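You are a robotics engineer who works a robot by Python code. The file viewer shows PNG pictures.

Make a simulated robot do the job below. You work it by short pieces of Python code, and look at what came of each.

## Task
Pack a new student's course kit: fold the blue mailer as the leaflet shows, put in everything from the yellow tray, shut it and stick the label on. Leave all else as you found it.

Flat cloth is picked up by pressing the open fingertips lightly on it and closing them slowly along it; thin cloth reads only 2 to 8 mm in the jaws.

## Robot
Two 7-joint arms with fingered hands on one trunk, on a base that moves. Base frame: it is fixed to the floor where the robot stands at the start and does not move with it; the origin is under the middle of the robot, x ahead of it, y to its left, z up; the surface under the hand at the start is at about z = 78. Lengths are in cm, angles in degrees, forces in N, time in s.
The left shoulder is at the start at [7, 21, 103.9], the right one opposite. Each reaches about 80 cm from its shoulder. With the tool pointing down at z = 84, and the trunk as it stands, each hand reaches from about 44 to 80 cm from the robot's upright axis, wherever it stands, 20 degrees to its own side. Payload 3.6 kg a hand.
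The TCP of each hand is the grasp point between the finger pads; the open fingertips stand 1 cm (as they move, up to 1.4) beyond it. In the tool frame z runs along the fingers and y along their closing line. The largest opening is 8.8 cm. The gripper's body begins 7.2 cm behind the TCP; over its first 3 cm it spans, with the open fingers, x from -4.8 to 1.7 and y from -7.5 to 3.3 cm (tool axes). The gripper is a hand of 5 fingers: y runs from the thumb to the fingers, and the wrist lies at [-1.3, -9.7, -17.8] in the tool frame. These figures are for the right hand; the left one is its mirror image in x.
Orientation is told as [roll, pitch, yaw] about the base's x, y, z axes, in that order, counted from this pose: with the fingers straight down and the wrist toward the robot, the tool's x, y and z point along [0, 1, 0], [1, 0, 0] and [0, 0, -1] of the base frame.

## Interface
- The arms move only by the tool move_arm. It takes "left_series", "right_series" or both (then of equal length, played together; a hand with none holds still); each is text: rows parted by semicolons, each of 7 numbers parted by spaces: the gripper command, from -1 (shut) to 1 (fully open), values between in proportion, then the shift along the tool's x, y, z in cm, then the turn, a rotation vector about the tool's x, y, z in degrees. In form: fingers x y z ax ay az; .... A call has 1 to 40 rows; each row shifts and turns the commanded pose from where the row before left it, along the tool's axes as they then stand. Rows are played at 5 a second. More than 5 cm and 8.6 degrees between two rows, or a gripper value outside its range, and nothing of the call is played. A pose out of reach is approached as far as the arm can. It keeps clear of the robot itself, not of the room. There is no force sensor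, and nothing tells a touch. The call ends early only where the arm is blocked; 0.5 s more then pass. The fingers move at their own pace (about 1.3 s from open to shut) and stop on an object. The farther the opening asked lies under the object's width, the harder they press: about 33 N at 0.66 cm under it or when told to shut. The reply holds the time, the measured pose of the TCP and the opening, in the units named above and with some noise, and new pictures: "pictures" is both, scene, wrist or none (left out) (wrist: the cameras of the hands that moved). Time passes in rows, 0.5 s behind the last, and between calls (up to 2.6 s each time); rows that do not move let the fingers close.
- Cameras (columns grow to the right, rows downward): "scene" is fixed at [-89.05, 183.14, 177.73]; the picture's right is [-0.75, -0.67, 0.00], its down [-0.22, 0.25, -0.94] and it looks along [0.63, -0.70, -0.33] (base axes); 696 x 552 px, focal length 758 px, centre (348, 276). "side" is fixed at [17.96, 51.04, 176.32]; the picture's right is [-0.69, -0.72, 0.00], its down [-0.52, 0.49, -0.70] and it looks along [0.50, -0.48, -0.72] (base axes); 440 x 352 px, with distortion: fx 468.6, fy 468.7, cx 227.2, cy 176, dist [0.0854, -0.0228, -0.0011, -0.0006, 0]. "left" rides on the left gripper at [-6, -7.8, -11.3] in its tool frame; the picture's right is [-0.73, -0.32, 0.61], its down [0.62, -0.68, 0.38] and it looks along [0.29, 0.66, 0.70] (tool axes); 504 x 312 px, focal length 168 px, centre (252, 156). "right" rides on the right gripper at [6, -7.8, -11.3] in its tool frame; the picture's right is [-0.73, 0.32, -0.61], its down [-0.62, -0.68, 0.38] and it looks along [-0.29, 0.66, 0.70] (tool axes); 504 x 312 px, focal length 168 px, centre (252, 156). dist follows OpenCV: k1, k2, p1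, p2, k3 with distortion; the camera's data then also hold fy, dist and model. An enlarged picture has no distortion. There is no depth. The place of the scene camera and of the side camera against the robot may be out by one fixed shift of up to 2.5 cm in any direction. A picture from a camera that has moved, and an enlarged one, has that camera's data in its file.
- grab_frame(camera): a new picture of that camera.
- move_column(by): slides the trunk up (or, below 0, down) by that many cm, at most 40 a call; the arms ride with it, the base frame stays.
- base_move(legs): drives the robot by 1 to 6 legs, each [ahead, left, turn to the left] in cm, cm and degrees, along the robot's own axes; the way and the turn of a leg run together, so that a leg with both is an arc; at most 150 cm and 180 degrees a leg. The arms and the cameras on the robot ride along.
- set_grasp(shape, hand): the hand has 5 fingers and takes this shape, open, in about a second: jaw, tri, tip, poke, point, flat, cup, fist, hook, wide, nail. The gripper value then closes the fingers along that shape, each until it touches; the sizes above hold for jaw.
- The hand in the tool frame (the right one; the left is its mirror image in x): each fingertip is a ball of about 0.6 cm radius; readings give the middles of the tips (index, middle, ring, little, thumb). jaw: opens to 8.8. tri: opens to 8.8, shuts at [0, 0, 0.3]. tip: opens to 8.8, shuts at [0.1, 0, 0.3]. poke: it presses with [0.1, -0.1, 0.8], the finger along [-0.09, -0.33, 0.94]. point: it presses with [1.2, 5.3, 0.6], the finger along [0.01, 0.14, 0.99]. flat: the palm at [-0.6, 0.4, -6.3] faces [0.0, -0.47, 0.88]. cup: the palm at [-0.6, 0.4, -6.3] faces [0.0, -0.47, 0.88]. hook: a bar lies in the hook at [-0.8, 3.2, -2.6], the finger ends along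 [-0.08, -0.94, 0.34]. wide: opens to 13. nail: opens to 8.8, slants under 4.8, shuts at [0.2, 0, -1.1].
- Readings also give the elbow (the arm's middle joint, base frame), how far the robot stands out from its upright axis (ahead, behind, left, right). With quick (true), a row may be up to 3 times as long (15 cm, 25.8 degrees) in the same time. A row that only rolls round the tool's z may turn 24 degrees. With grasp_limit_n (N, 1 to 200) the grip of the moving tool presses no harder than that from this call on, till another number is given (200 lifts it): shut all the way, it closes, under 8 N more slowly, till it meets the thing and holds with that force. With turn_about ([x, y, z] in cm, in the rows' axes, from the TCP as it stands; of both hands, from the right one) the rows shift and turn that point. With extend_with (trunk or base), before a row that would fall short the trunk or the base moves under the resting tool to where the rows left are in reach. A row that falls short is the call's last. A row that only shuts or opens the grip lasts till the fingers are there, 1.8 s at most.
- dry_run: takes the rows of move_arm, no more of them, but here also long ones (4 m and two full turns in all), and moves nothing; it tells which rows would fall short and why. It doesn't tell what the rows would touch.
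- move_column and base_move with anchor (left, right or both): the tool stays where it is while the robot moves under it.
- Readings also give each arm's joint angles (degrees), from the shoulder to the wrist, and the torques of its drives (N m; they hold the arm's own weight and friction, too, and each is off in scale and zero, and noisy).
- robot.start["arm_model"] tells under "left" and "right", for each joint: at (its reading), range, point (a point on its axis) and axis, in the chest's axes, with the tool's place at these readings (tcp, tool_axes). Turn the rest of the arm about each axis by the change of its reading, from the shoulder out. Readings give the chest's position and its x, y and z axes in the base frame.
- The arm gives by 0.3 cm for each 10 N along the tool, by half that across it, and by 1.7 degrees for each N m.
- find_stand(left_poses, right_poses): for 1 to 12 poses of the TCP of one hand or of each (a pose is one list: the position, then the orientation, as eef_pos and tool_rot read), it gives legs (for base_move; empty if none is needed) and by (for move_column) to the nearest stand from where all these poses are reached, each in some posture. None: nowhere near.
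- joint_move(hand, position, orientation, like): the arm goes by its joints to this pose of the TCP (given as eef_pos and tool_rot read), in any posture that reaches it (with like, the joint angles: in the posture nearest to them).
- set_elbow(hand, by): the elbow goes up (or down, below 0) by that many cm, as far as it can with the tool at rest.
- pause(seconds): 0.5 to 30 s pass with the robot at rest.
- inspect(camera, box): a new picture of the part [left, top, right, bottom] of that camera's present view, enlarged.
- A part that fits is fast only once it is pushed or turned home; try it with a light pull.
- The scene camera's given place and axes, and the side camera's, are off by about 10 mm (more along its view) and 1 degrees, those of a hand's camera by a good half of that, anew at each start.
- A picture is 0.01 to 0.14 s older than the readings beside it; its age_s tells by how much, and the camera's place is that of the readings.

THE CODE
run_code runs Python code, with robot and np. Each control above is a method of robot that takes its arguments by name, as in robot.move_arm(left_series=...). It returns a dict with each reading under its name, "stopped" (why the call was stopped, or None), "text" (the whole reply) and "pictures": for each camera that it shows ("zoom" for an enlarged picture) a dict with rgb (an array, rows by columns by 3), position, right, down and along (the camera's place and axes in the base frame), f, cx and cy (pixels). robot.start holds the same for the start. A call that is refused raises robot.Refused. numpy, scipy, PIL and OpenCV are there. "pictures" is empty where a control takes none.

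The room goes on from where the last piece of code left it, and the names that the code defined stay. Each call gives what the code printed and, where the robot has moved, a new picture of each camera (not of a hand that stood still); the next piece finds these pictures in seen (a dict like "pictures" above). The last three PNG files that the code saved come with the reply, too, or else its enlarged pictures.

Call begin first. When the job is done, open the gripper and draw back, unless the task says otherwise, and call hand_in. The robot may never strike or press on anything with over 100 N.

Request:
begin()

```text
The code runs in /workdir/runs/start0.
time_s: 0.0
left_eef_pos: [51.96, 22.79, 98.44]
left_tool_rot: [0.0, 0.1, 0.0]
left_gripper_width: 8.79
left_shape: jaw
left_fingertips: [[-0.44, 4.92, 0.19], [0.93, 5.05, 0.31], [2.37, 4.94, 0.07], [3.64, 4.84, -1.53], [0.06, -5.04, 0.11]]
left_joint angles: [107.5, 59.8, -87.6, 114.3, 75.0, -80.9, 55.5]
left_joint torques: [11.05, -2.56, 5.98, -1.91, -0.1, 0.34, 0.05]
left_elbow: [23.85, 46.39, 109.11]
right_eef_pos: [52.36, -21.89, 97.09]
right_tool_rot: [0.0, 0.1, 0.0]
right_gripper_width: 8.75
right_shape: jaw
right_fingertips: [[0.5, 4.93, 0.25], [-0.95, 4.96, 0.37], [-2.34, 4.94, -0.01], [-3.61, 4.82, -1.6], [-0.02, -5.01, 0.1]]
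right_joint angles: [104.1, 58.5, -86.0, 114.6, 72.5, -80.9, 57.1]
right_joint torques: [12.34, -1.27, 5.29, -1.68, -0.5, 0.15, 0.05]
right_elbow: [24.83, -45.55, 108.75]
trunk travel left (down, up): [-57.5, 36.5]
robot x, y, heading: [0.46, -0.18, 0.2]
stands out: [58.8, 26.7, 52.7, 52.3]
chest position: [0.36, -0.1, 103.86]
chest axes: [[1.0, 0.0, -0.0027], [0.0, 1.0, 0.0], [0.0027, 0.0, 1.0]]
at 0 s; pictures: scene, right, left, side
```

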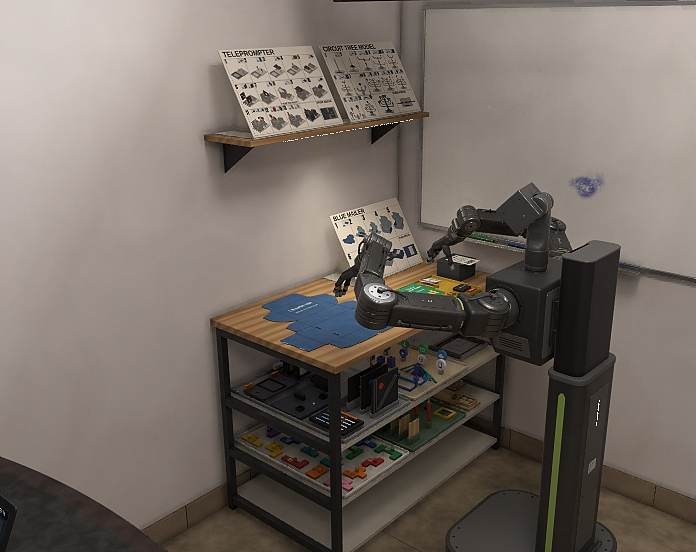

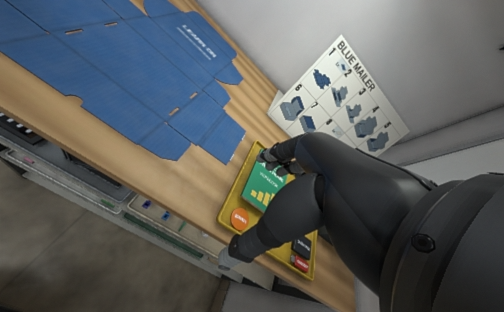

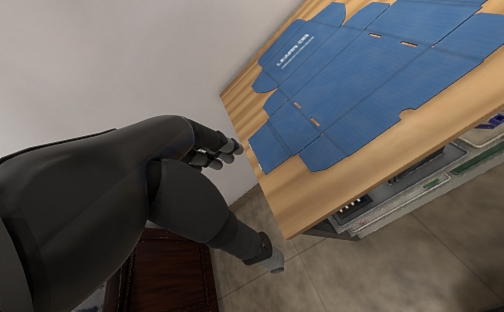

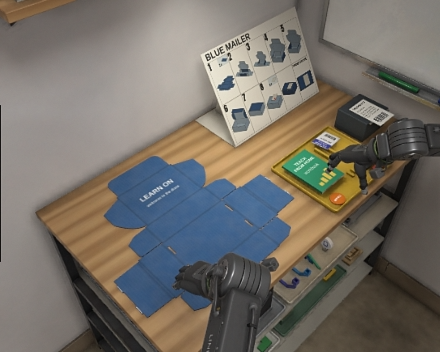

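```python
from PIL import Image
def save(p,name):
    Image.fromarray(p['rgb'] if isinstance(p,dict) else p).save(name)
r=robot.inspect(camera='side',box=[195,0,325,150]); save(r['pictures']['zoom'],'a.png')
print({k:v for k,v in r['pictures']['zoom'].items() if k!='rgb'}, r['pictures']['zoom']['rgb'].shape)
r=robot.inspect(camera='side',box=[270,85,410,215]); save(r['pictures']['zoom'],'b.png')
r=robot.inspect(camera='side',box=[90,140,310,330]); save(r['pictures']['zoom'],'c.png')
print(robot.start.keys())
print(robot.start['arm_model'])
```

```text
{'position': array([ 17.96,  51.04, 176.32]), 'right': array([-0.6893, -0.7245,  0.    ]), 'down': array([-0.5196,  0.4944, -0.6968]), 'along': array([ 0.5048, -0.4803, -0.7172]), 'f': 1111.5, 'cx': 142.4, 'cy': 412.0, 'age_s': 0.105} (351, 440, 3)
dict_keys(['stopped', 'text', 'time_s', 'left_eef_pos', 'left_tool_rot', 'left_gripper_width', 'left_shape', 'left_fingertips', 'left_joint angles', 'left_joint torques', 'left_elbow', 'right_eef_pos', 'right_tool_rot', 'right_gripper_width', 'right_shape', 'right_fingertips', 'right_joint angles', 'right_joint torques', 'right_elbow', 'trunk travel left (down, up)', 'robot x, y, heading', 'stands out', 'chest position', 'chest axes', 'pictures', 'arm_model'])
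{'left': {'at': [107.5, 59.84, -87.56, 114.35, 74.95, -80.92, 55.5], 'range': [[-66.0, 170.0], [-23.0, 147.0], [-147.0, 147.0], [2.0, 144.0], [-164.0, 164.0], [-81.0, 81.0], [-172.0, 172.0]], 'point': [[6.72, 14.23, 0.03], [6.72, 21.02, 0.03], [11.13, 28.98, 1.44], [23.77, 46.09, 5.59], [31.05, 40.19, 8.34], [41.76, 24.08, 12.55], [45.09, 24.08, 8.17]], 'axis': [[0.0, -1.0, 0.0], [-0.3032, 0.0, 0.9529], [-0.4788, -0.8646, -0.1524], [0.3381, -0.0214, -0.9409], [-0.5408, 0.8138, -0.2128], [-0.6561, -0.5664, -0.4988], [-0.6051, -0.0001, 0.7961]], 'slides': [False, False, False, False, False, False, False], 'tcp': [51.52, 22.82, -5.19], 'tool_axes': [[0.0, 1.0, 0.0001], [1.0, 0.0, 0.0042], [0.0042, 0.0001, -1.0]]}, 'right': {'at': [104.15, 58.46, -85.97, 114.55, 72.54, -80.92, 57.06], 'range': [[-66.0, 170.0], [-23.0, 147.0], [-147.0, 147.0], [2.0, 144.0], [-164.0, 164.0], [-81.0, 81.0], [-172.0, 172.0]], 'point': [[6.72, -14.24, 0.03], [6.72, -21.03, 0.03], [11.39, -28.88, 1.22], [24.62, -45.66, 4.8], [31.81, -39.56, 7.34], [42.17, -23.15, 11.29], [45.49, -23.15, 6.91]], 'axis': [[0.0, -1.0, 0.0], [0.247, 0.0, -0.969], [0.5069, -0.8522, 0.1292], [-0.3045, -0.0368, 0.9518], [0.5229, 0.8288, 0.1993], [0.6681, -0.5437, 0.508], [0.6053, 0.0, -0.796]], 'slides': [False, False, False, False, False, False, False], 'tcp': [51.93, -21.89, -6.45], 'tool_axes': [[-0.0001, 1.0, 0.0], [1.0, 0.0001, 0.0043], [0.0043, 0.0, -1.0]]}}
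at 0 s; pictures: a.png, b.png, c.png
```

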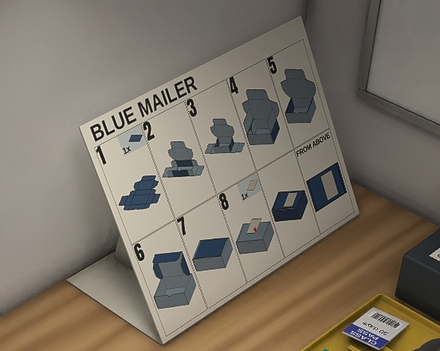

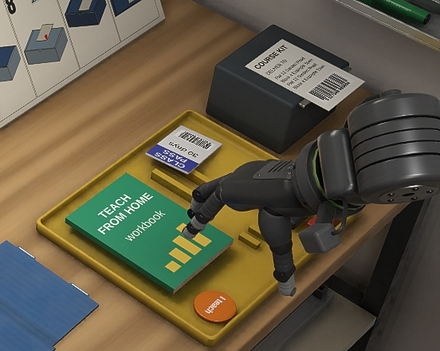

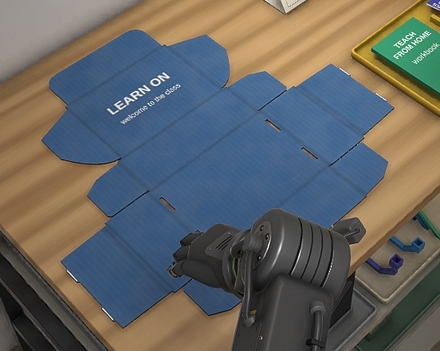

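```python
def zoom(cam,box,name,scale=2):
    r=robot.inspect(camera=cam,box=box); p=r['pictures']['zoom']
    im=Image.fromarray(p['rgb']); im=im.resize((int(im.width*scale),int(im.height*scale)),Image.LANCZOS); im.save(name); return p
zoom('side',[208,38,268,98],'a.png',2.4)
zoom('side',[250,15,315,80],'b.png',2.4)
zoom('side',[218,75,293,135],'c.png',2.4)
```

```text
at 0 s; pictures: a.png, b.png, c.png
```

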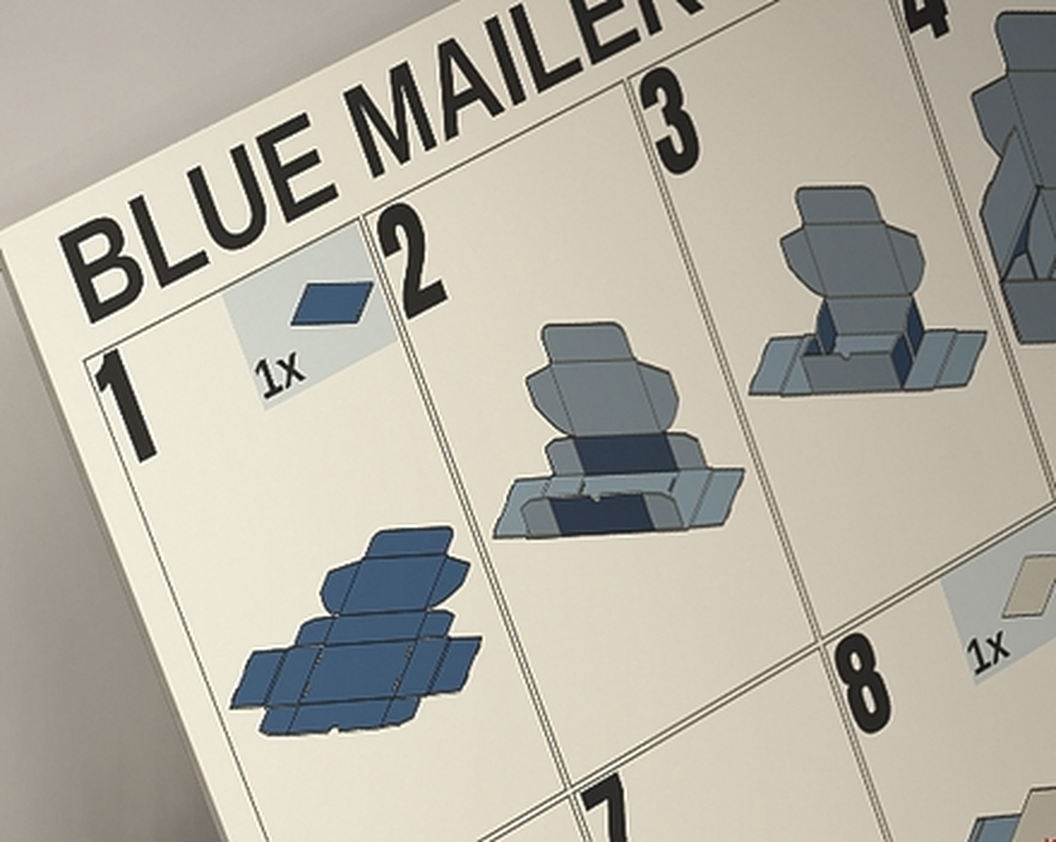

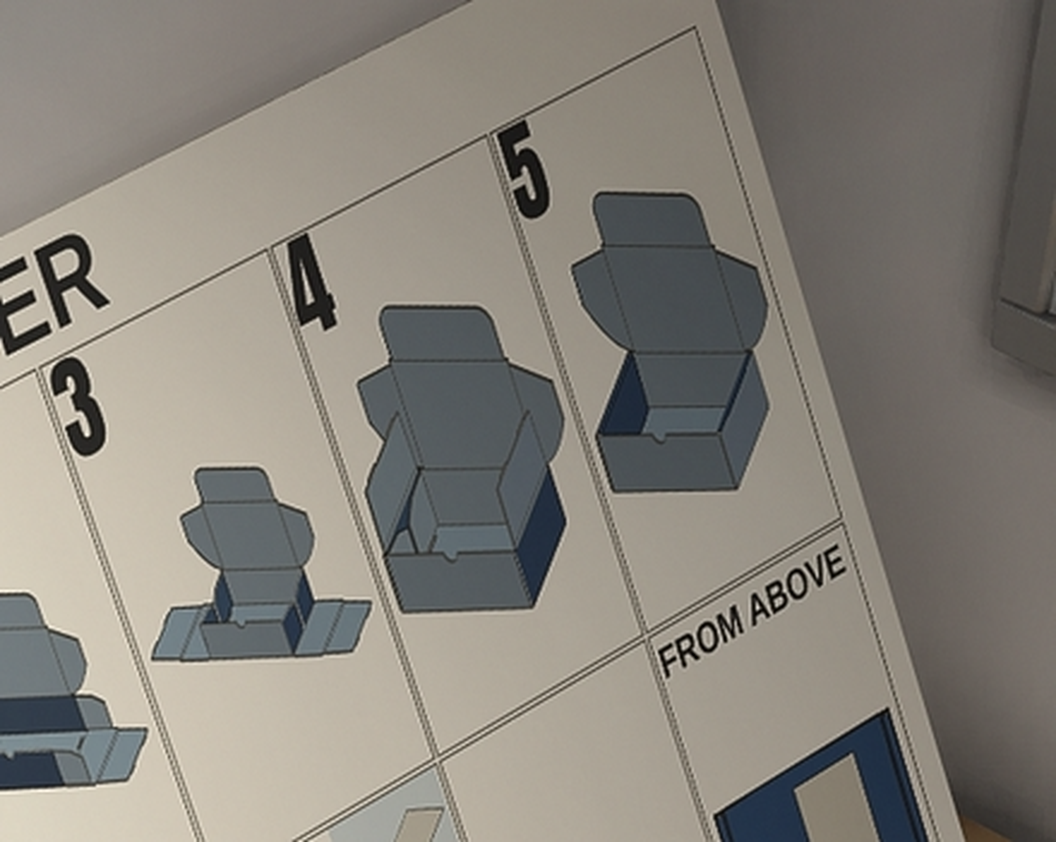

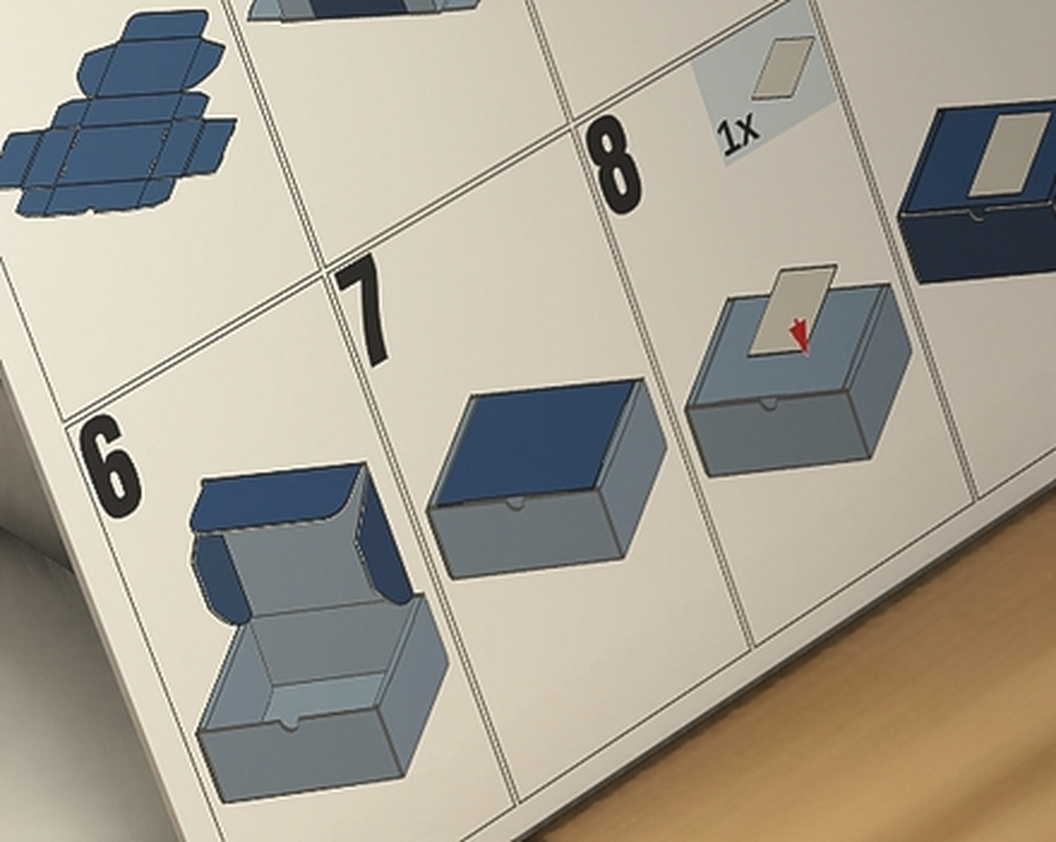

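```python
zoom('side',[270,55,325,110],'a.png',2.4)
zoom('side',[275,120,385,215],'b.png',2.4)
zoom('side',[325,85,400,145],'c.png',2.4)
```

```text
at 0 s; pictures: a.png, b.png, c.png
```

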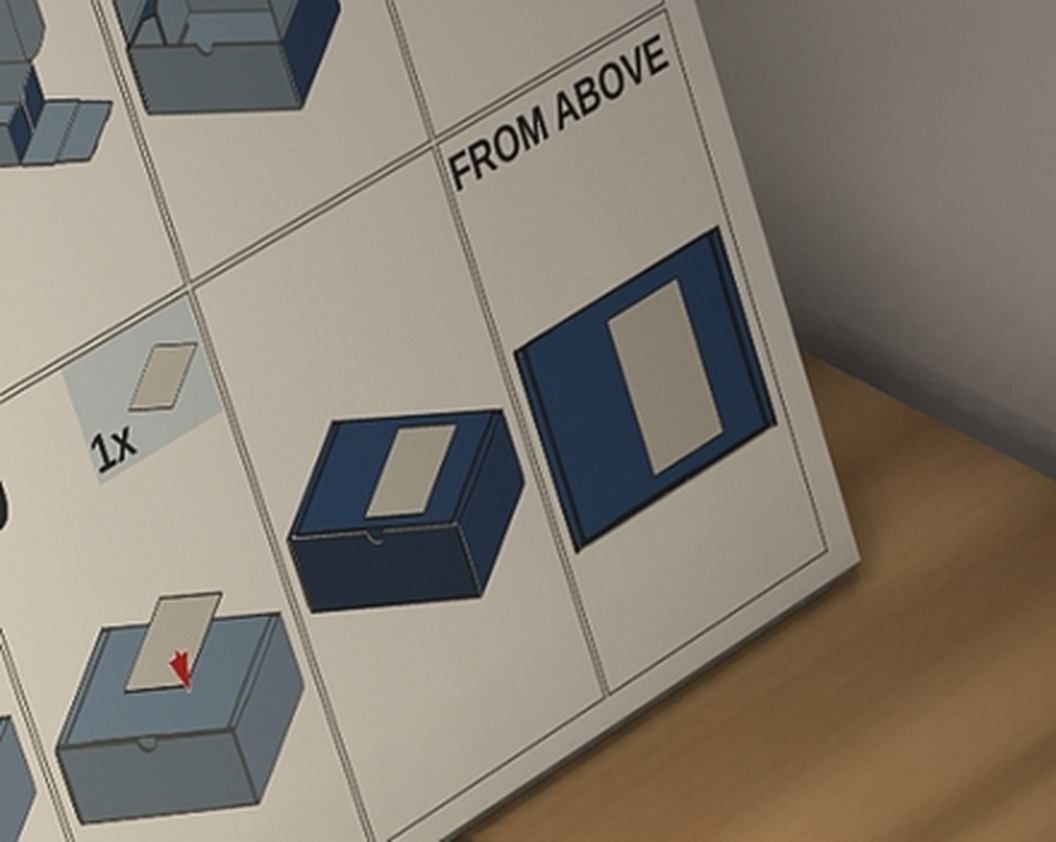

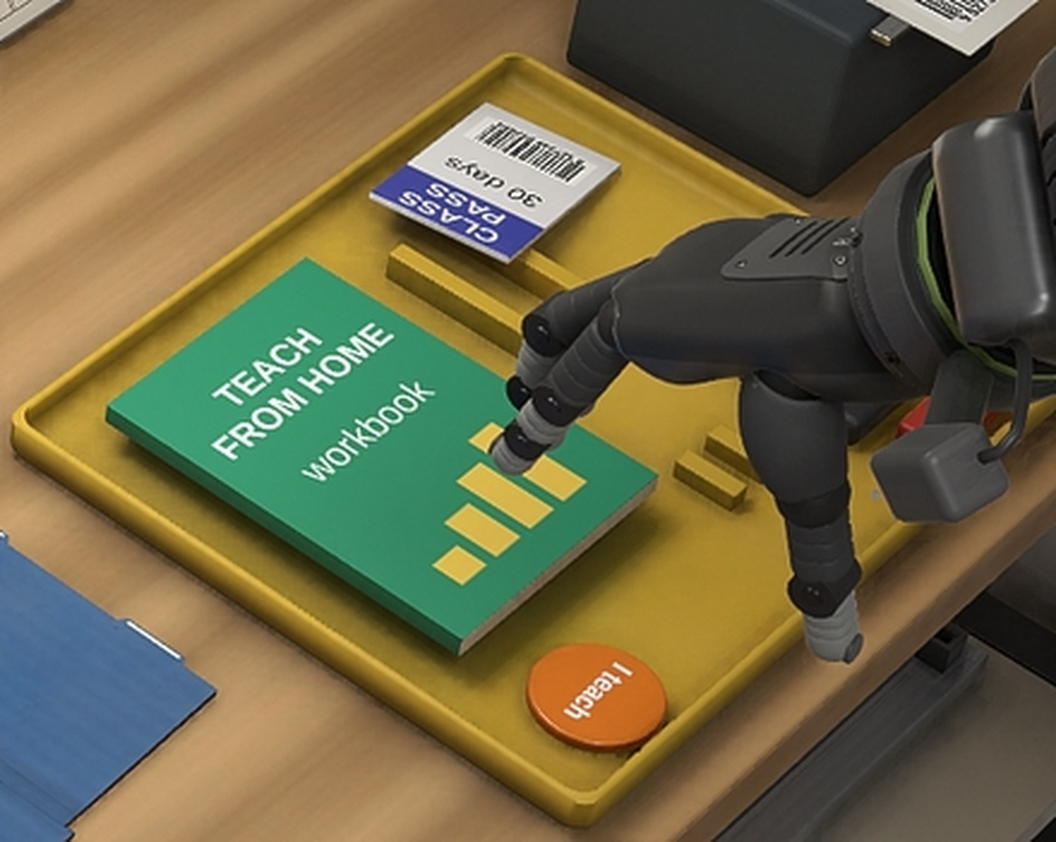

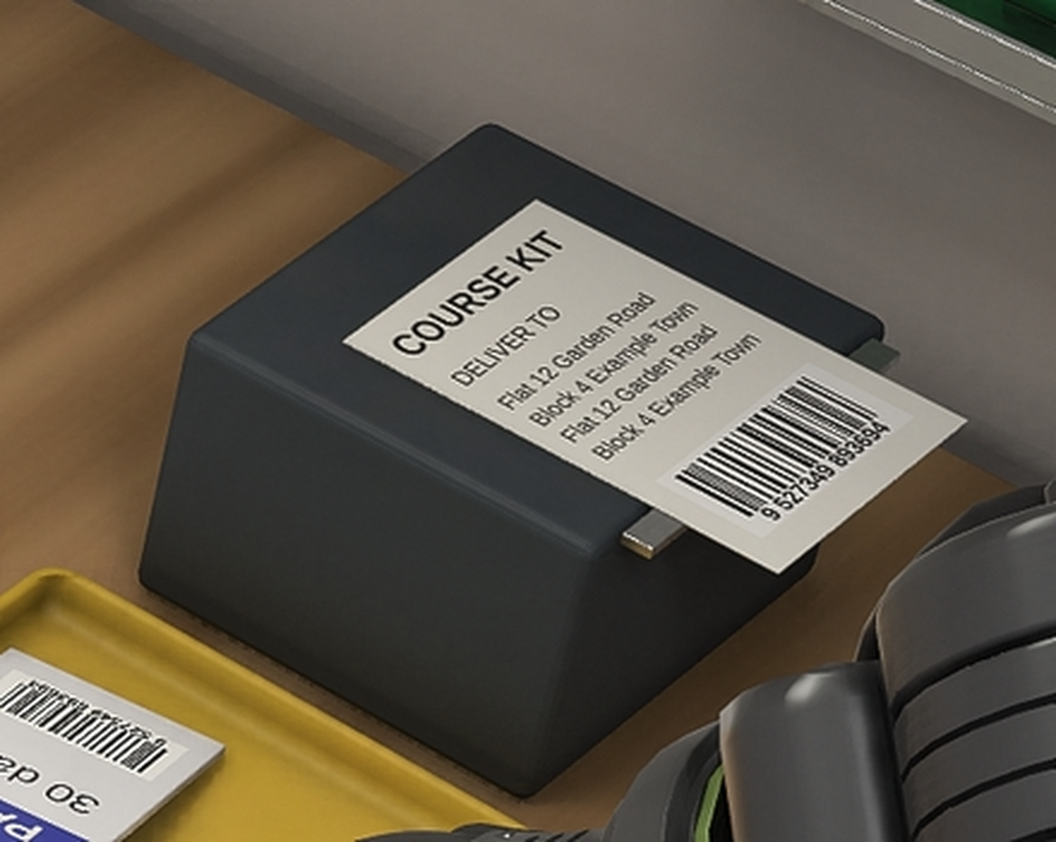

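```python
import cv2
from scipy.spatial.transform import Rotation as Rot, Slerp
R0=np.array([[0,1,0],[1,0,0],[0,0,-1.]]).T
def rpy2R(r): return Rot.from_euler('xyz',r,degrees=True).as_matrix()@R0
def R2rpy(R): return Rot.from_matrix(R@R0.T).as_euler('xyz',degrees=True)
def proj(p,X):
    X=np.atleast_2d(np.array(X,float))-np.array(p['position'])
    x=X@np.array(p['right']); y=X@np.array(p['down']); z=X@np.array(p['along'])
    x=x/z;y=y/z
    if 'dist' in p and p.get('dist') is not None:
        k1,k2,p1,p2,k3=p['dist']; r2=x*x+y*y; d=1+k1*r2+k2*r2*r2+k3*r2**3
        x,y=x*d+2*p1*x*y+p2*(r2+2*x*x), y*d+p1*(r2+2*y*y)+2*p2*x*y
    fy=p.get('fy',p['f'])
    uv=np.stack([p['f']*x+p['cx'],fy*y+p['cy']],1)
    uv[z<=0]=-1e4
    return uv
def ray(p,u,v):
    fy=p.get('fy',p['f'])
    x=(u-p['cx'])/p['f']; y=(v-p['cy'])/fy
    if 'dist' in p and p.get('dist') is not None:
        q=cv2.undistortPoints(np.array([[[x,y]]],float),np.eye(3),np.array(p['dist'],float))[0,0]; x,y=q
    d=np.array(p['along'])+x*np.array(p['right'])+y*np.array(p['down'])
    return np.array(p['position'],float),d/np.linalg.norm(d)
def onz(p,u,v,z):
    o,d=ray(p,u,v); return o+d*(z-o[2])/d[2]
def topdown(p,x0,x1,y0,y1,z,res=12,name=None,grid=5):
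    xs=np.arange(x1,x0,-1/res); ys=np.arange(y1,y0,-1/res)
    Y,X=np.meshgrid(ys,xs)
    uv=proj(p,np.stack([X.ravel(),Y.ravel(),np.full(X.size,z)],1)).astype(np.float32)-0.5
    im=cv2.remap(p['rgb'],uv[:,0].reshape(X.shape),uv[:,1].reshape(X.shape),cv2.INTER_CUBIC)
    if name:
        im2=drawgrid(im,x0,x1,y0,y1,res,grid); save(im2,name)
    return im
def drawgrid(im,x0,x1,y0,y1,res,grid=5):
    im=im.copy()
    if grid:
        ov=im.copy()
        for x in np.arange(np.ceil(x0/grid)*grid,x1,grid):
            r=int(round((x1-x)*res)); cv2.line(ov,(0,r),(im.shape[1],r),(255,255,255),1)
        for y in np.arange(np.ceil(y0/grid)*grid,y1,grid):
            c=int(round((y1-y)*res)); cv2.line(ov,(c,0),(c,im.shape[0]),(255,255,255),1)
        im=cv2.addWeighted(im,0.75,ov,0.25,0)
        for x in np.arange(np.ceil(x0/grid)*grid,x1,grid):
            r=int(round((x1-x)*res)); cv2.putText(im,'%g'%x,(2,r-2),0,0.4,(255,255,0),1)
        for y in np.arange(np.ceil(y0/grid)*grid,y1,grid):
            c=int(round((y1-y)*res)); cv2.putText(im,'%g'%y,(c+2,12),0,0.4,(255,255,0),1)
    return im
p=robot.grab_frame(camera='side')['pictures']['side']
print({k:v for k,v in p.items() if k!='rgb'})
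topdown(p,30,110,-65,55,78,res=10,name='a.png')
print(robot.start['pictures'].keys())
```

```text
{'position': array([ 17.96,  51.04, 176.32]), 'right': array([-0.6893, -0.7245,  0.    ]), 'down': array([-0.5196,  0.4944, -0.6968]), 'along': array([ 0.5048, -0.4803, -0.7172]), 'f': 468.6, 'cx': 227.2, 'cy': 176.0, 'fy': 468.7, 'dist': array([ 0.0854, -0.0228, -0.0011, -0.0006,  0.    ]), 'model': 'radial', 'age_s': 0.105}
dict_keys(['scene', 'right', 'left', 'side'])
at 0 s; pictures: a.png
```

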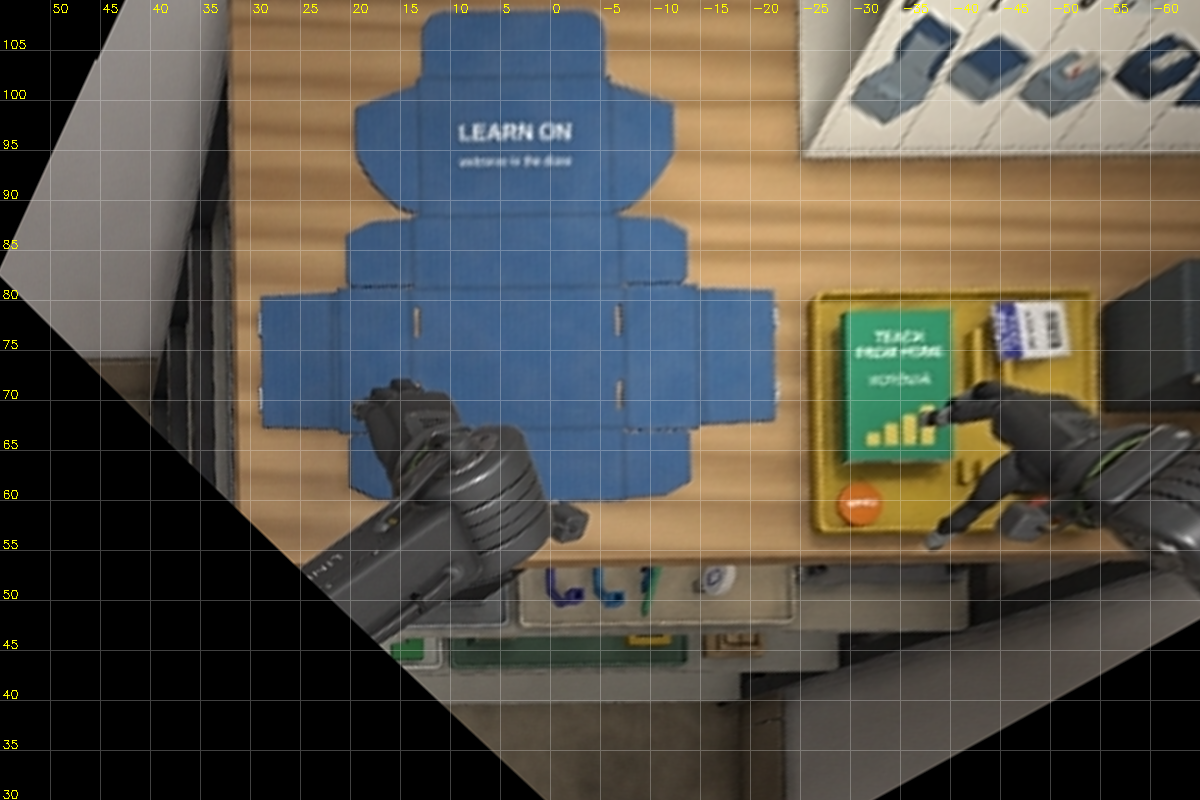

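```python
S={'last':robot.start}
CMD={}
GR={'left':1.0,'right':1.0}
def upd(r):
    if 'left_eef_pos' in r: S['last']=r
    return r
def meas(h):
    r=S['last']; return np.array(r[h+'_eef_pos'],float), rpy2R(r[h+'_tool_rot'])
def sync(h=None):
    for k in ([h] if h else ['left','right']): CMD[k]=meas(k)
sync()
def asR(o):
    o=np.array(o,float); return o if o.shape==(3,3) else rpy2R(o)
def interp(p0,Ra,p1,Rb,n):
    rv=Rot.from_matrix(Ra.T@Rb).as_rotvec()
    return [(p0+(p1-p0)*(i/n), Ra@Rot.from_rotvec(rv*i/n).as_matrix()) for i in range(1,n+1)]
def nsteps(p0,Ra,p1,Rb,step,ang):
    return max(1,int(np.ceil(np.linalg.norm(p1-p0)/step-1e-6)),int(np.ceil(np.degrees(Rot.from_matrix(Ra.T@Rb).magnitude())/ang-1e-6)))
def torows(start,poses,grips):
    p,R=start; rows=[]
    for (q,Q),g in zip(poses,grips):
        d=R.T@(q-p); a=np.degrees(Rot.from_matrix(R.T@Q).as_rotvec())
        rows.append('%.4f %.4f %.4f %.4f %.4f %.4f %.4f'%(g,*d,*a)); p,R=q,Q
    return rows
def plan(h,wps,step=3.0,ang=8.0):
    # wps: list of (pos,ori[,grip]) ; None keeps
    p,R=CMD[h]; g=GR[h]; poses=[];gs=[]
    for w in wps:
        q=p if w[0] is None else np.array(w[0],float); Q=R if w[1] is None else asR(w[1])
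        g2=g if len(w)<3 or w[2] is None else w[2]
        n=nsteps(p,R,q,Q,step,ang)
        if len(w)>3: n=max(n,w[3])
        poses+=interp(p,R,q,Q,n); gs+=[g+(g2-g)*(i/n) for i in range(1,n+1)]
        p,R,g=q,Q,g2
    return poses,gs
def report(hs=('left','right')):
    r=S['last']
    for h in hs:
        p,R=meas(h); cp,cR=CMD[h]
        print(h,'pos',p.round(2),'rpy',np.round(r[h+'_tool_rot'],1),'w',r[h+'_gripper_width'],'err',(p-cp).round(2),'aerr %.1f'%np.degrees(Rot.from_matrix(R.T@cR).magnitude()),'q',np.round(r[h+'_joint angles']).astype(int).tolist())
def play(L=None,Rr=None,quiet=False,**kw):
    tr={}
    if L is not None: tr['left']=(list(L[0]),list(L[1]))
    if Rr is not None: tr['right']=(list(Rr[0]),list(Rr[1]))
    n=max(len(v[0]) for v in tr.values())
    for h,(ps,gs) in tr.items():
        while len(ps)<n: ps.append(ps[-1]); gs.append(gs[-1])
    ok=True
    for i in range(0,n,40):
        args={h+'_series':'; '.join(torows(CMD[h],ps[i:i+40],gs[i:i+40])) for h,(ps,gs) in tr.items()}
        r=upd(robot.move_arm(pictures='none',**args,**kw))
        for h,(ps,gs) in tr.items(): CMD[h]=ps[i:i+40][-1]; GR[h]=gs[i:i+40][-1]
        if r['stopped']:
            print('STOPPED:',r['stopped']); report(tuple(tr)); ok=False
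            for h in tr: sync(h)
            break
    if not quiet and ok: report(tuple(tr))
    return ok
def go(h,*wps,step=3.0,ang=8.0,**kw):
    t=plan(h,wps,step,ang)
    return play(L=t,**kw) if h=='left' else play(Rr=t,**kw)
def go2(wl,wr,step=3.0,ang=8.0,**kw):
    return play(plan('left',wl,step,ang),plan('right',wr,step,ang),**kw)
go2([([42,26,104],[0,0,0])],[([42,-24,104],[0,0,0])])
print(S['last']['text'])
```

```text
left pos [ 41.95  25.96 104.15] rpy [0.  0.1 0. ] w 8.79 err [-0.05 -0.04  0.15] aerr 0.1 q [150, 71, -117, 128, 93, -81, 55]
right pos [ 41.91 -23.95 104.17] rpy [0.  0.1 0. ] w 8.8 err [-0.09  0.05  0.17] aerr 0.1 q [147, 68, -114, 128, 93, -81, 59]
time_s: 2.5
left_eef_pos: [41.95, 25.96, 104.15]
left_tool_rot: [0.0, 0.1, 0.0]
left_gripper_width: 8.79
left_shape: jaw
left_fingertips: [[-0.44, 4.92, 0.19], [0.93, 5.05, 0.31], [2.37, 4.94, 0.07], [3.64, 4.84, -1.53], [0.06, -5.04, 0.11]]
left_joint angles: [149.9, 70.9, -117.1, 127.7, 92.6, -81.3, 54.8]
left_joint torques: [7.56, -8.05, 4.98, -3.8, -0.06, 0.25, -0.02]
left_elbow: [14.34, 49.12, 113.99]
right_eef_pos: [41.91, -23.95, 104.17]
right_tool_rot: [0.0, 0.1, 0.0]
right_gripper_width: 8.8
right_shape: jaw
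right_fingertips: [[0.5, 4.93, 0.25], [-0.95, 4.96, 0.37], [-2.34, 4.94, -0.01], [-3.61, 4.82, -1.6], [-0.02, -5.01, 0.1]]
right_joint angles: [147.2, 67.6, -114.3, 128.4, 92.6, -81.1, 59.0]
right_joint torques: [8.21, -5.69, 4.09, -3.53, -0.51, 0.2, 0.06]
right_elbow: [15.5, -48.13, 114.95]
left joints allow a turn about the tool's z of: [90.0, -40.0]
right joints allow a turn about the tool's z of: [50.0, -100.0]
trunk travel left (down, up): [-57.5, 36.5]
robot x, y, heading: [0.46, -0.18, 0.2]
stands out: [48.4, 26.7, 56.3, 55.4]
chest position: [0.18, -0.05, 103.9]
chest axes: [[1.0, 0.0, -0.0017], [0.0, 1.0, -0.0001], [0.0017, 0.0001, 1.0]]
at 3 s; pictures: scene, right, left, side
```

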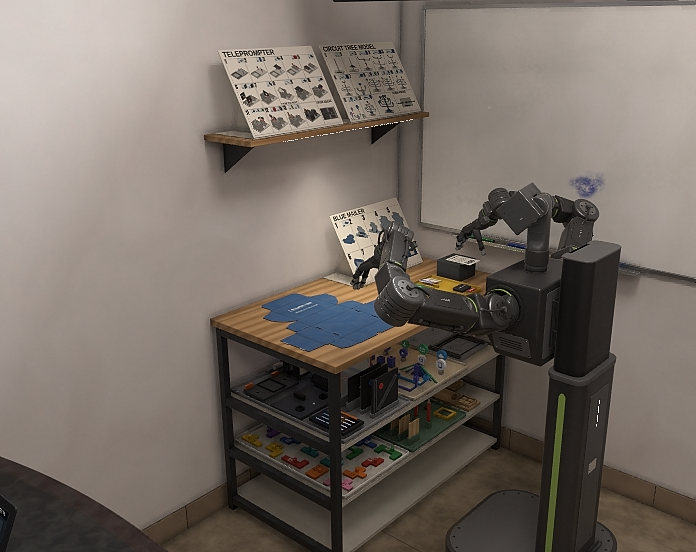

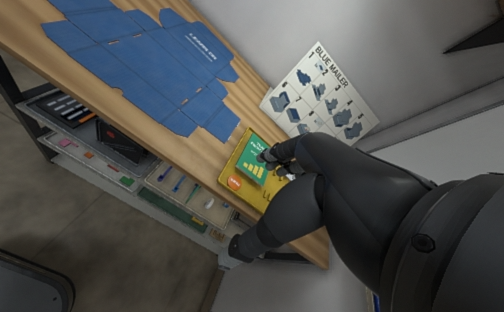

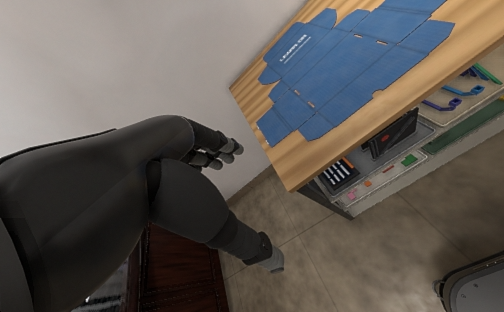

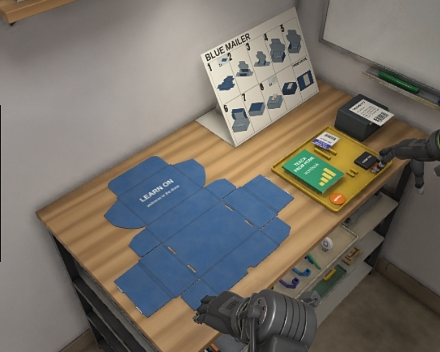

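```python
def mosaic(cam,x0,x1,y0,y1,z,res=20,name='a.png',grid=5,tile=80,corr=None):
    p=robot.grab_frame(camera=cam)['pictures'][cam]
    H,W=p['rgb'].shape[:2]
    xs=np.arange(x1,x0,-1/res); ys=np.arange(y1,y0,-1/res); Y,X=np.meshgrid(ys,xs)
    P=np.stack([X.ravel(),Y.ravel(),np.full(X.size,z)],1)
    uv=proj(p,P); ok=(uv[:,0]>=0)&(uv[:,0]<W)&(uv[:,1]>=0)&(uv[:,1]<H)
    out=np.zeros((X.size,3),np.uint8); tw,th=tile,int(tile*H/W)
    iu=((uv[:,0]-uv[ok,0].min())//(tw-8)).astype(int); iv=((uv[:,1]-uv[ok,1].min())//(th-8)).astype(int)
    for a,b in sorted(set(zip(iu[ok],iv[ok]))):
        m=ok&(iu==a)&(iv==b)
        l=uv[ok,0].min()+a*(tw-8)-4; t=uv[ok,1].min()+b*(th-8)-4
        l=min(max(l,0),W-tw); t=min(max(t,0),H-th)
        q=robot.inspect(camera=cam,box=[int(l),int(t),int(l)+tw,int(t)+th])['pictures']['zoom']
        if corr: q=corr(q)
        w=proj(q,P).astype(np.float32)-0.5
        im=cv2.remap(q['rgb'],w[:,0].reshape(X.shape),w[:,1].reshape(X.shape),cv2.INTER_LINEAR,borderMode=cv2.BORDER_REPLICATE)
        out[m]=im.reshape(-1,3)[m]
    im=out.reshape(*X.shape,3)
    save(drawgrid(im,x0,x1,y0,y1,res,grid),name); return im
M0=mosaic('side',52,112,-26,34,78,res=20,name='a.png')
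zoom('side',[278,122,392,213],'b.png',2.4)
zoom('scene',[255,280,400,360],'c.png',1.6)
```

```text
at 3 s; pictures: a.png, b.png, c.png
```

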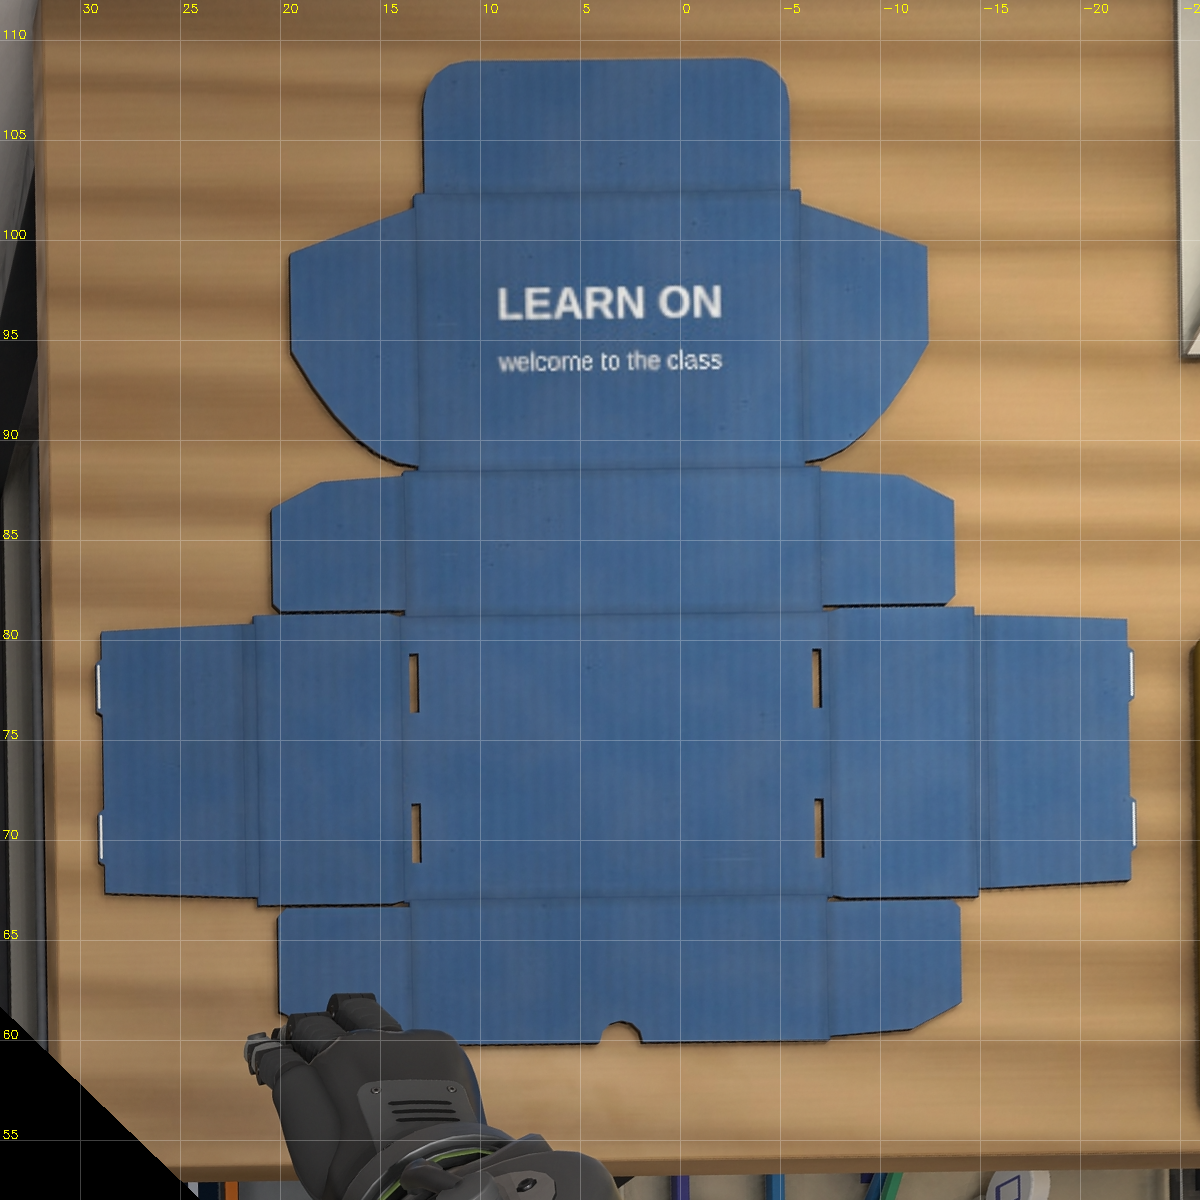

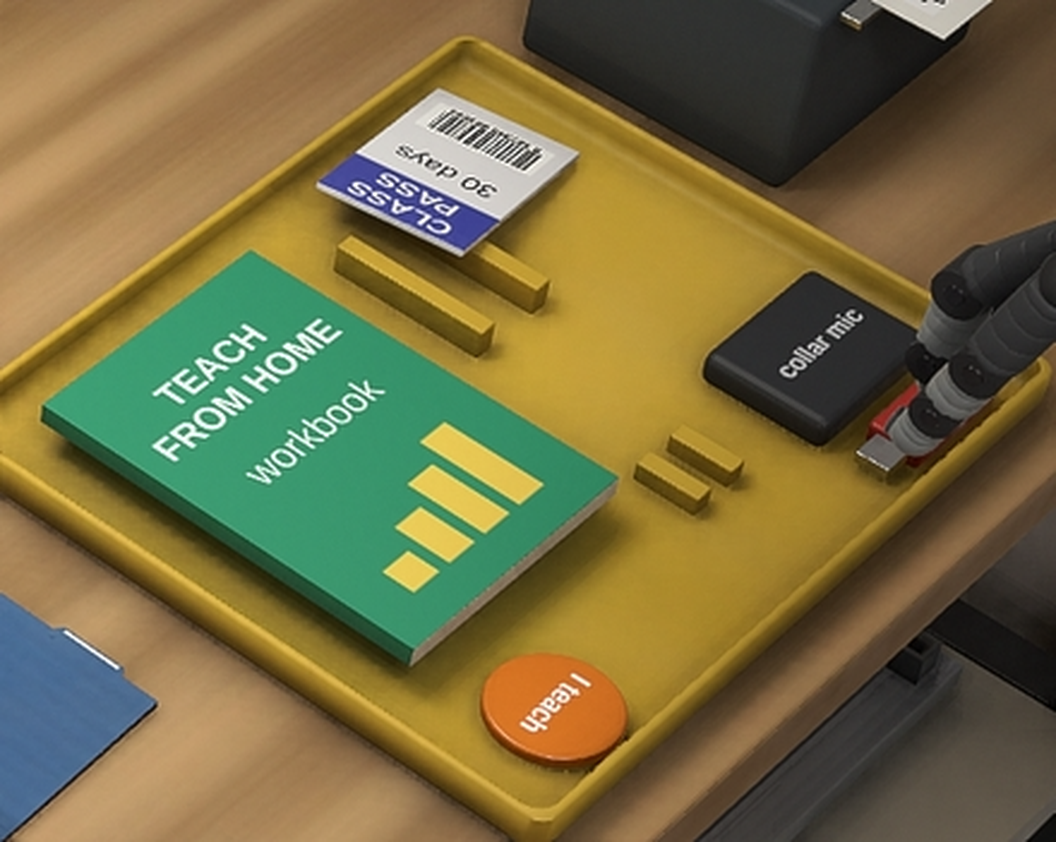

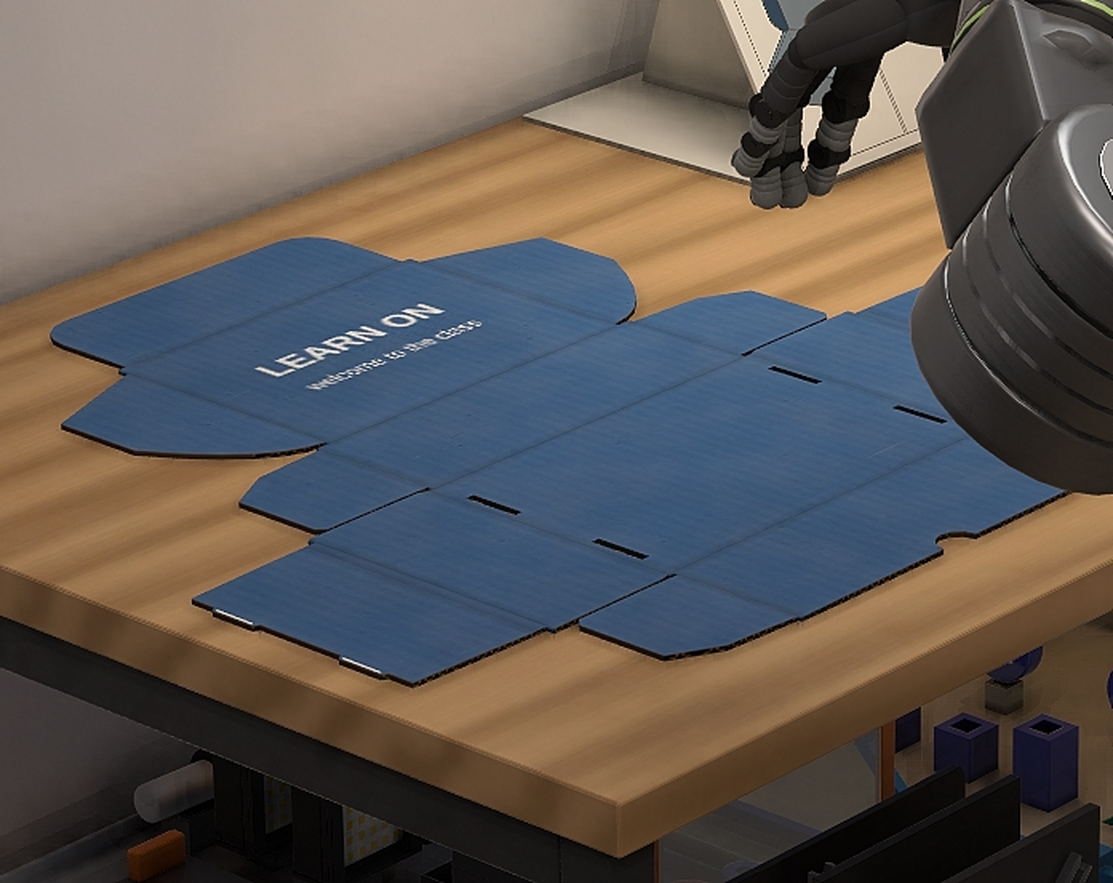

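```python
go2([([42,32,104],[0,0,0])],[([62,0,95],[0,0,0])])
r=upd(robot.set_grasp(shape='nail',hand='right')); print(r['text'])
for g in [0.5,0.0,-0.3,-0.6,-1]:
    go('right',(None,None,g,1),quiet=True); r=upd(robot.pause(seconds=0.5))
    print(g,r['right_gripper_width'],r['right_fingertips'])
def zoomat(cam,X,half,name,scale=2.0):
    p=robot.grab_frame(camera=cam)['pictures'][cam]
    uv=proj(p,X)[0]; H,W=p['rgb'].shape[:2]
    d=np.dot(np.array(X)-p['position'],p['along']); hw=half*p['f']/d; hh=hw*H/W
    box=[int(max(0,uv[0]-hw)),int(max(0,uv[1]-hh)),int(min(W,uv[0]+hw)),int(min(H,uv[1]+hh))]
    return zoom(cam,box,name,scale)
go('right',(None,None,-0.3,1))
zoomat('side',[60,0,99],12,'a.png',2.4); zoomat('scene',[60,0,99],14,'b.png',1.6); zoomat('right',[62,0,95],6,'c.png',2)
```

```text
left pos [ 41.9   32.18 104.24] rpy [0.  0.1 0. ] w 8.79 err [-0.1   0.18  0.24] aerr 0.1 q [166, 78, -133, 124, 93, -82, 43]
right pos [6.202e+01 1.000e-02 9.523e+01] rpy [-0.1  0.2  0. ] w 8.8 err [0.02 0.01 0.23] aerr 0.2 q [117, 12, -114, 78, 86, -63, 70]
time_s: 6.3
left_eef_pos: [41.94, 32.23, 104.2]
left_tool_rot: [-0.1, 0.1, 0.0]
left_gripper_width: 8.79
left_shape: jaw
left_fingertips: [[-0.44, 4.92, 0.19], [0.93, 5.05, 0.31], [2.37, 4.94, 0.07], [3.64, 4.84, -1.53], [0.06, -5.04, 0.11]]
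left_joint angles: [165.5, 78.4, -133.2, 124.1, 93.0, -81.6, 42.7]
left_joint torques: [6.16, -9.82, 4.71, -3.17, -0.04, 0.4, 0.01]
left_elbow: [10.91, 50.76, 111.41]
right_eef_pos: [62.06, 0.04, 95.2]
right_tool_rot: [-0.1, 0.1, 0.0]
right_gripper_width: 8.6
right_shape: nail
right_fingertips: [[-0.04, 4.84, 0.19], [-0.78, -0.27, -3.6], [-2.17, -0.64, -4.38], [-3.05, -0.72, -4.67], [-0.02, -5.01, 0.1]]
right_joint angles: [117.4, 11.5, -114.0, 78.1, 85.4, -62.9, 69.7]
right_joint torques: [16.95, 0.91, 4.51, -3.4, -0.49, 0.07, 0.03]
right_elbow: [34.76, -24.35, 116.96]
trunk travel left (down, up): [-57.5, 36.5]
robot x, y, heading: [0.46, -0.18, 0.2]
stands out: [67.7, 26.7, 57.9, 31.8]
chest position: [0.21, 0.13, 103.93]
chest axes: [[1.0, 0.0, -0.0026], [0.0, 1.0, -0.0014], [0.0026, 0.0014, 1.0]]
0.5 6.58 [[0.0, 3.88, 0.0], [-0.78, -0.31, -3.97], [-2.11, -0.61, -4.58], [-3.08, -0.73, -5.18], [0.05, -3.83, -0.1]]
0.0 4.4 [[-0.05, 2.77, -1.04], [-0.79, -0.31, -3.91], [-2.05, -0.63, -4.57], [-3.09, -0.71, -5.22], [0.03, -2.93, -1.09]]
-0.3 3.08 [[0.13, 2.12, -1.1], [-0.82, -0.34, -3.96], [-2.05, -0.63, -4.57], [-3.1, -0.69, -5.03], [0.15, -2.18, -1.16]]
-0.6 1.69 [[0.17, 1.5, -1.05], [-0.82, -0.28, -3.87], [-2.14, -0.64, -4.67], [-2.98, -0.71, -5.2], [0.25, -1.49, -1.05]]
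-1 0.0 [[0.42, 0.29, -1.14], [-0.66, -0.33, -4.46], [-2.09, -0.55, -5.11], [-2.98, -0.68, -5.64], [0.19, -0.34, -1.23]]
right pos [6.202e+01 1.000e-02 9.522e+01] rpy [-0.1  0.1  0. ] w 3.0 err [0.02 0.01 0.22] aerr 0.1 q [117, 12, -114, 78, 85, -63, 70]
at 18 s; pictures: scene, right, left, side, a.png, b.png, c.png
```

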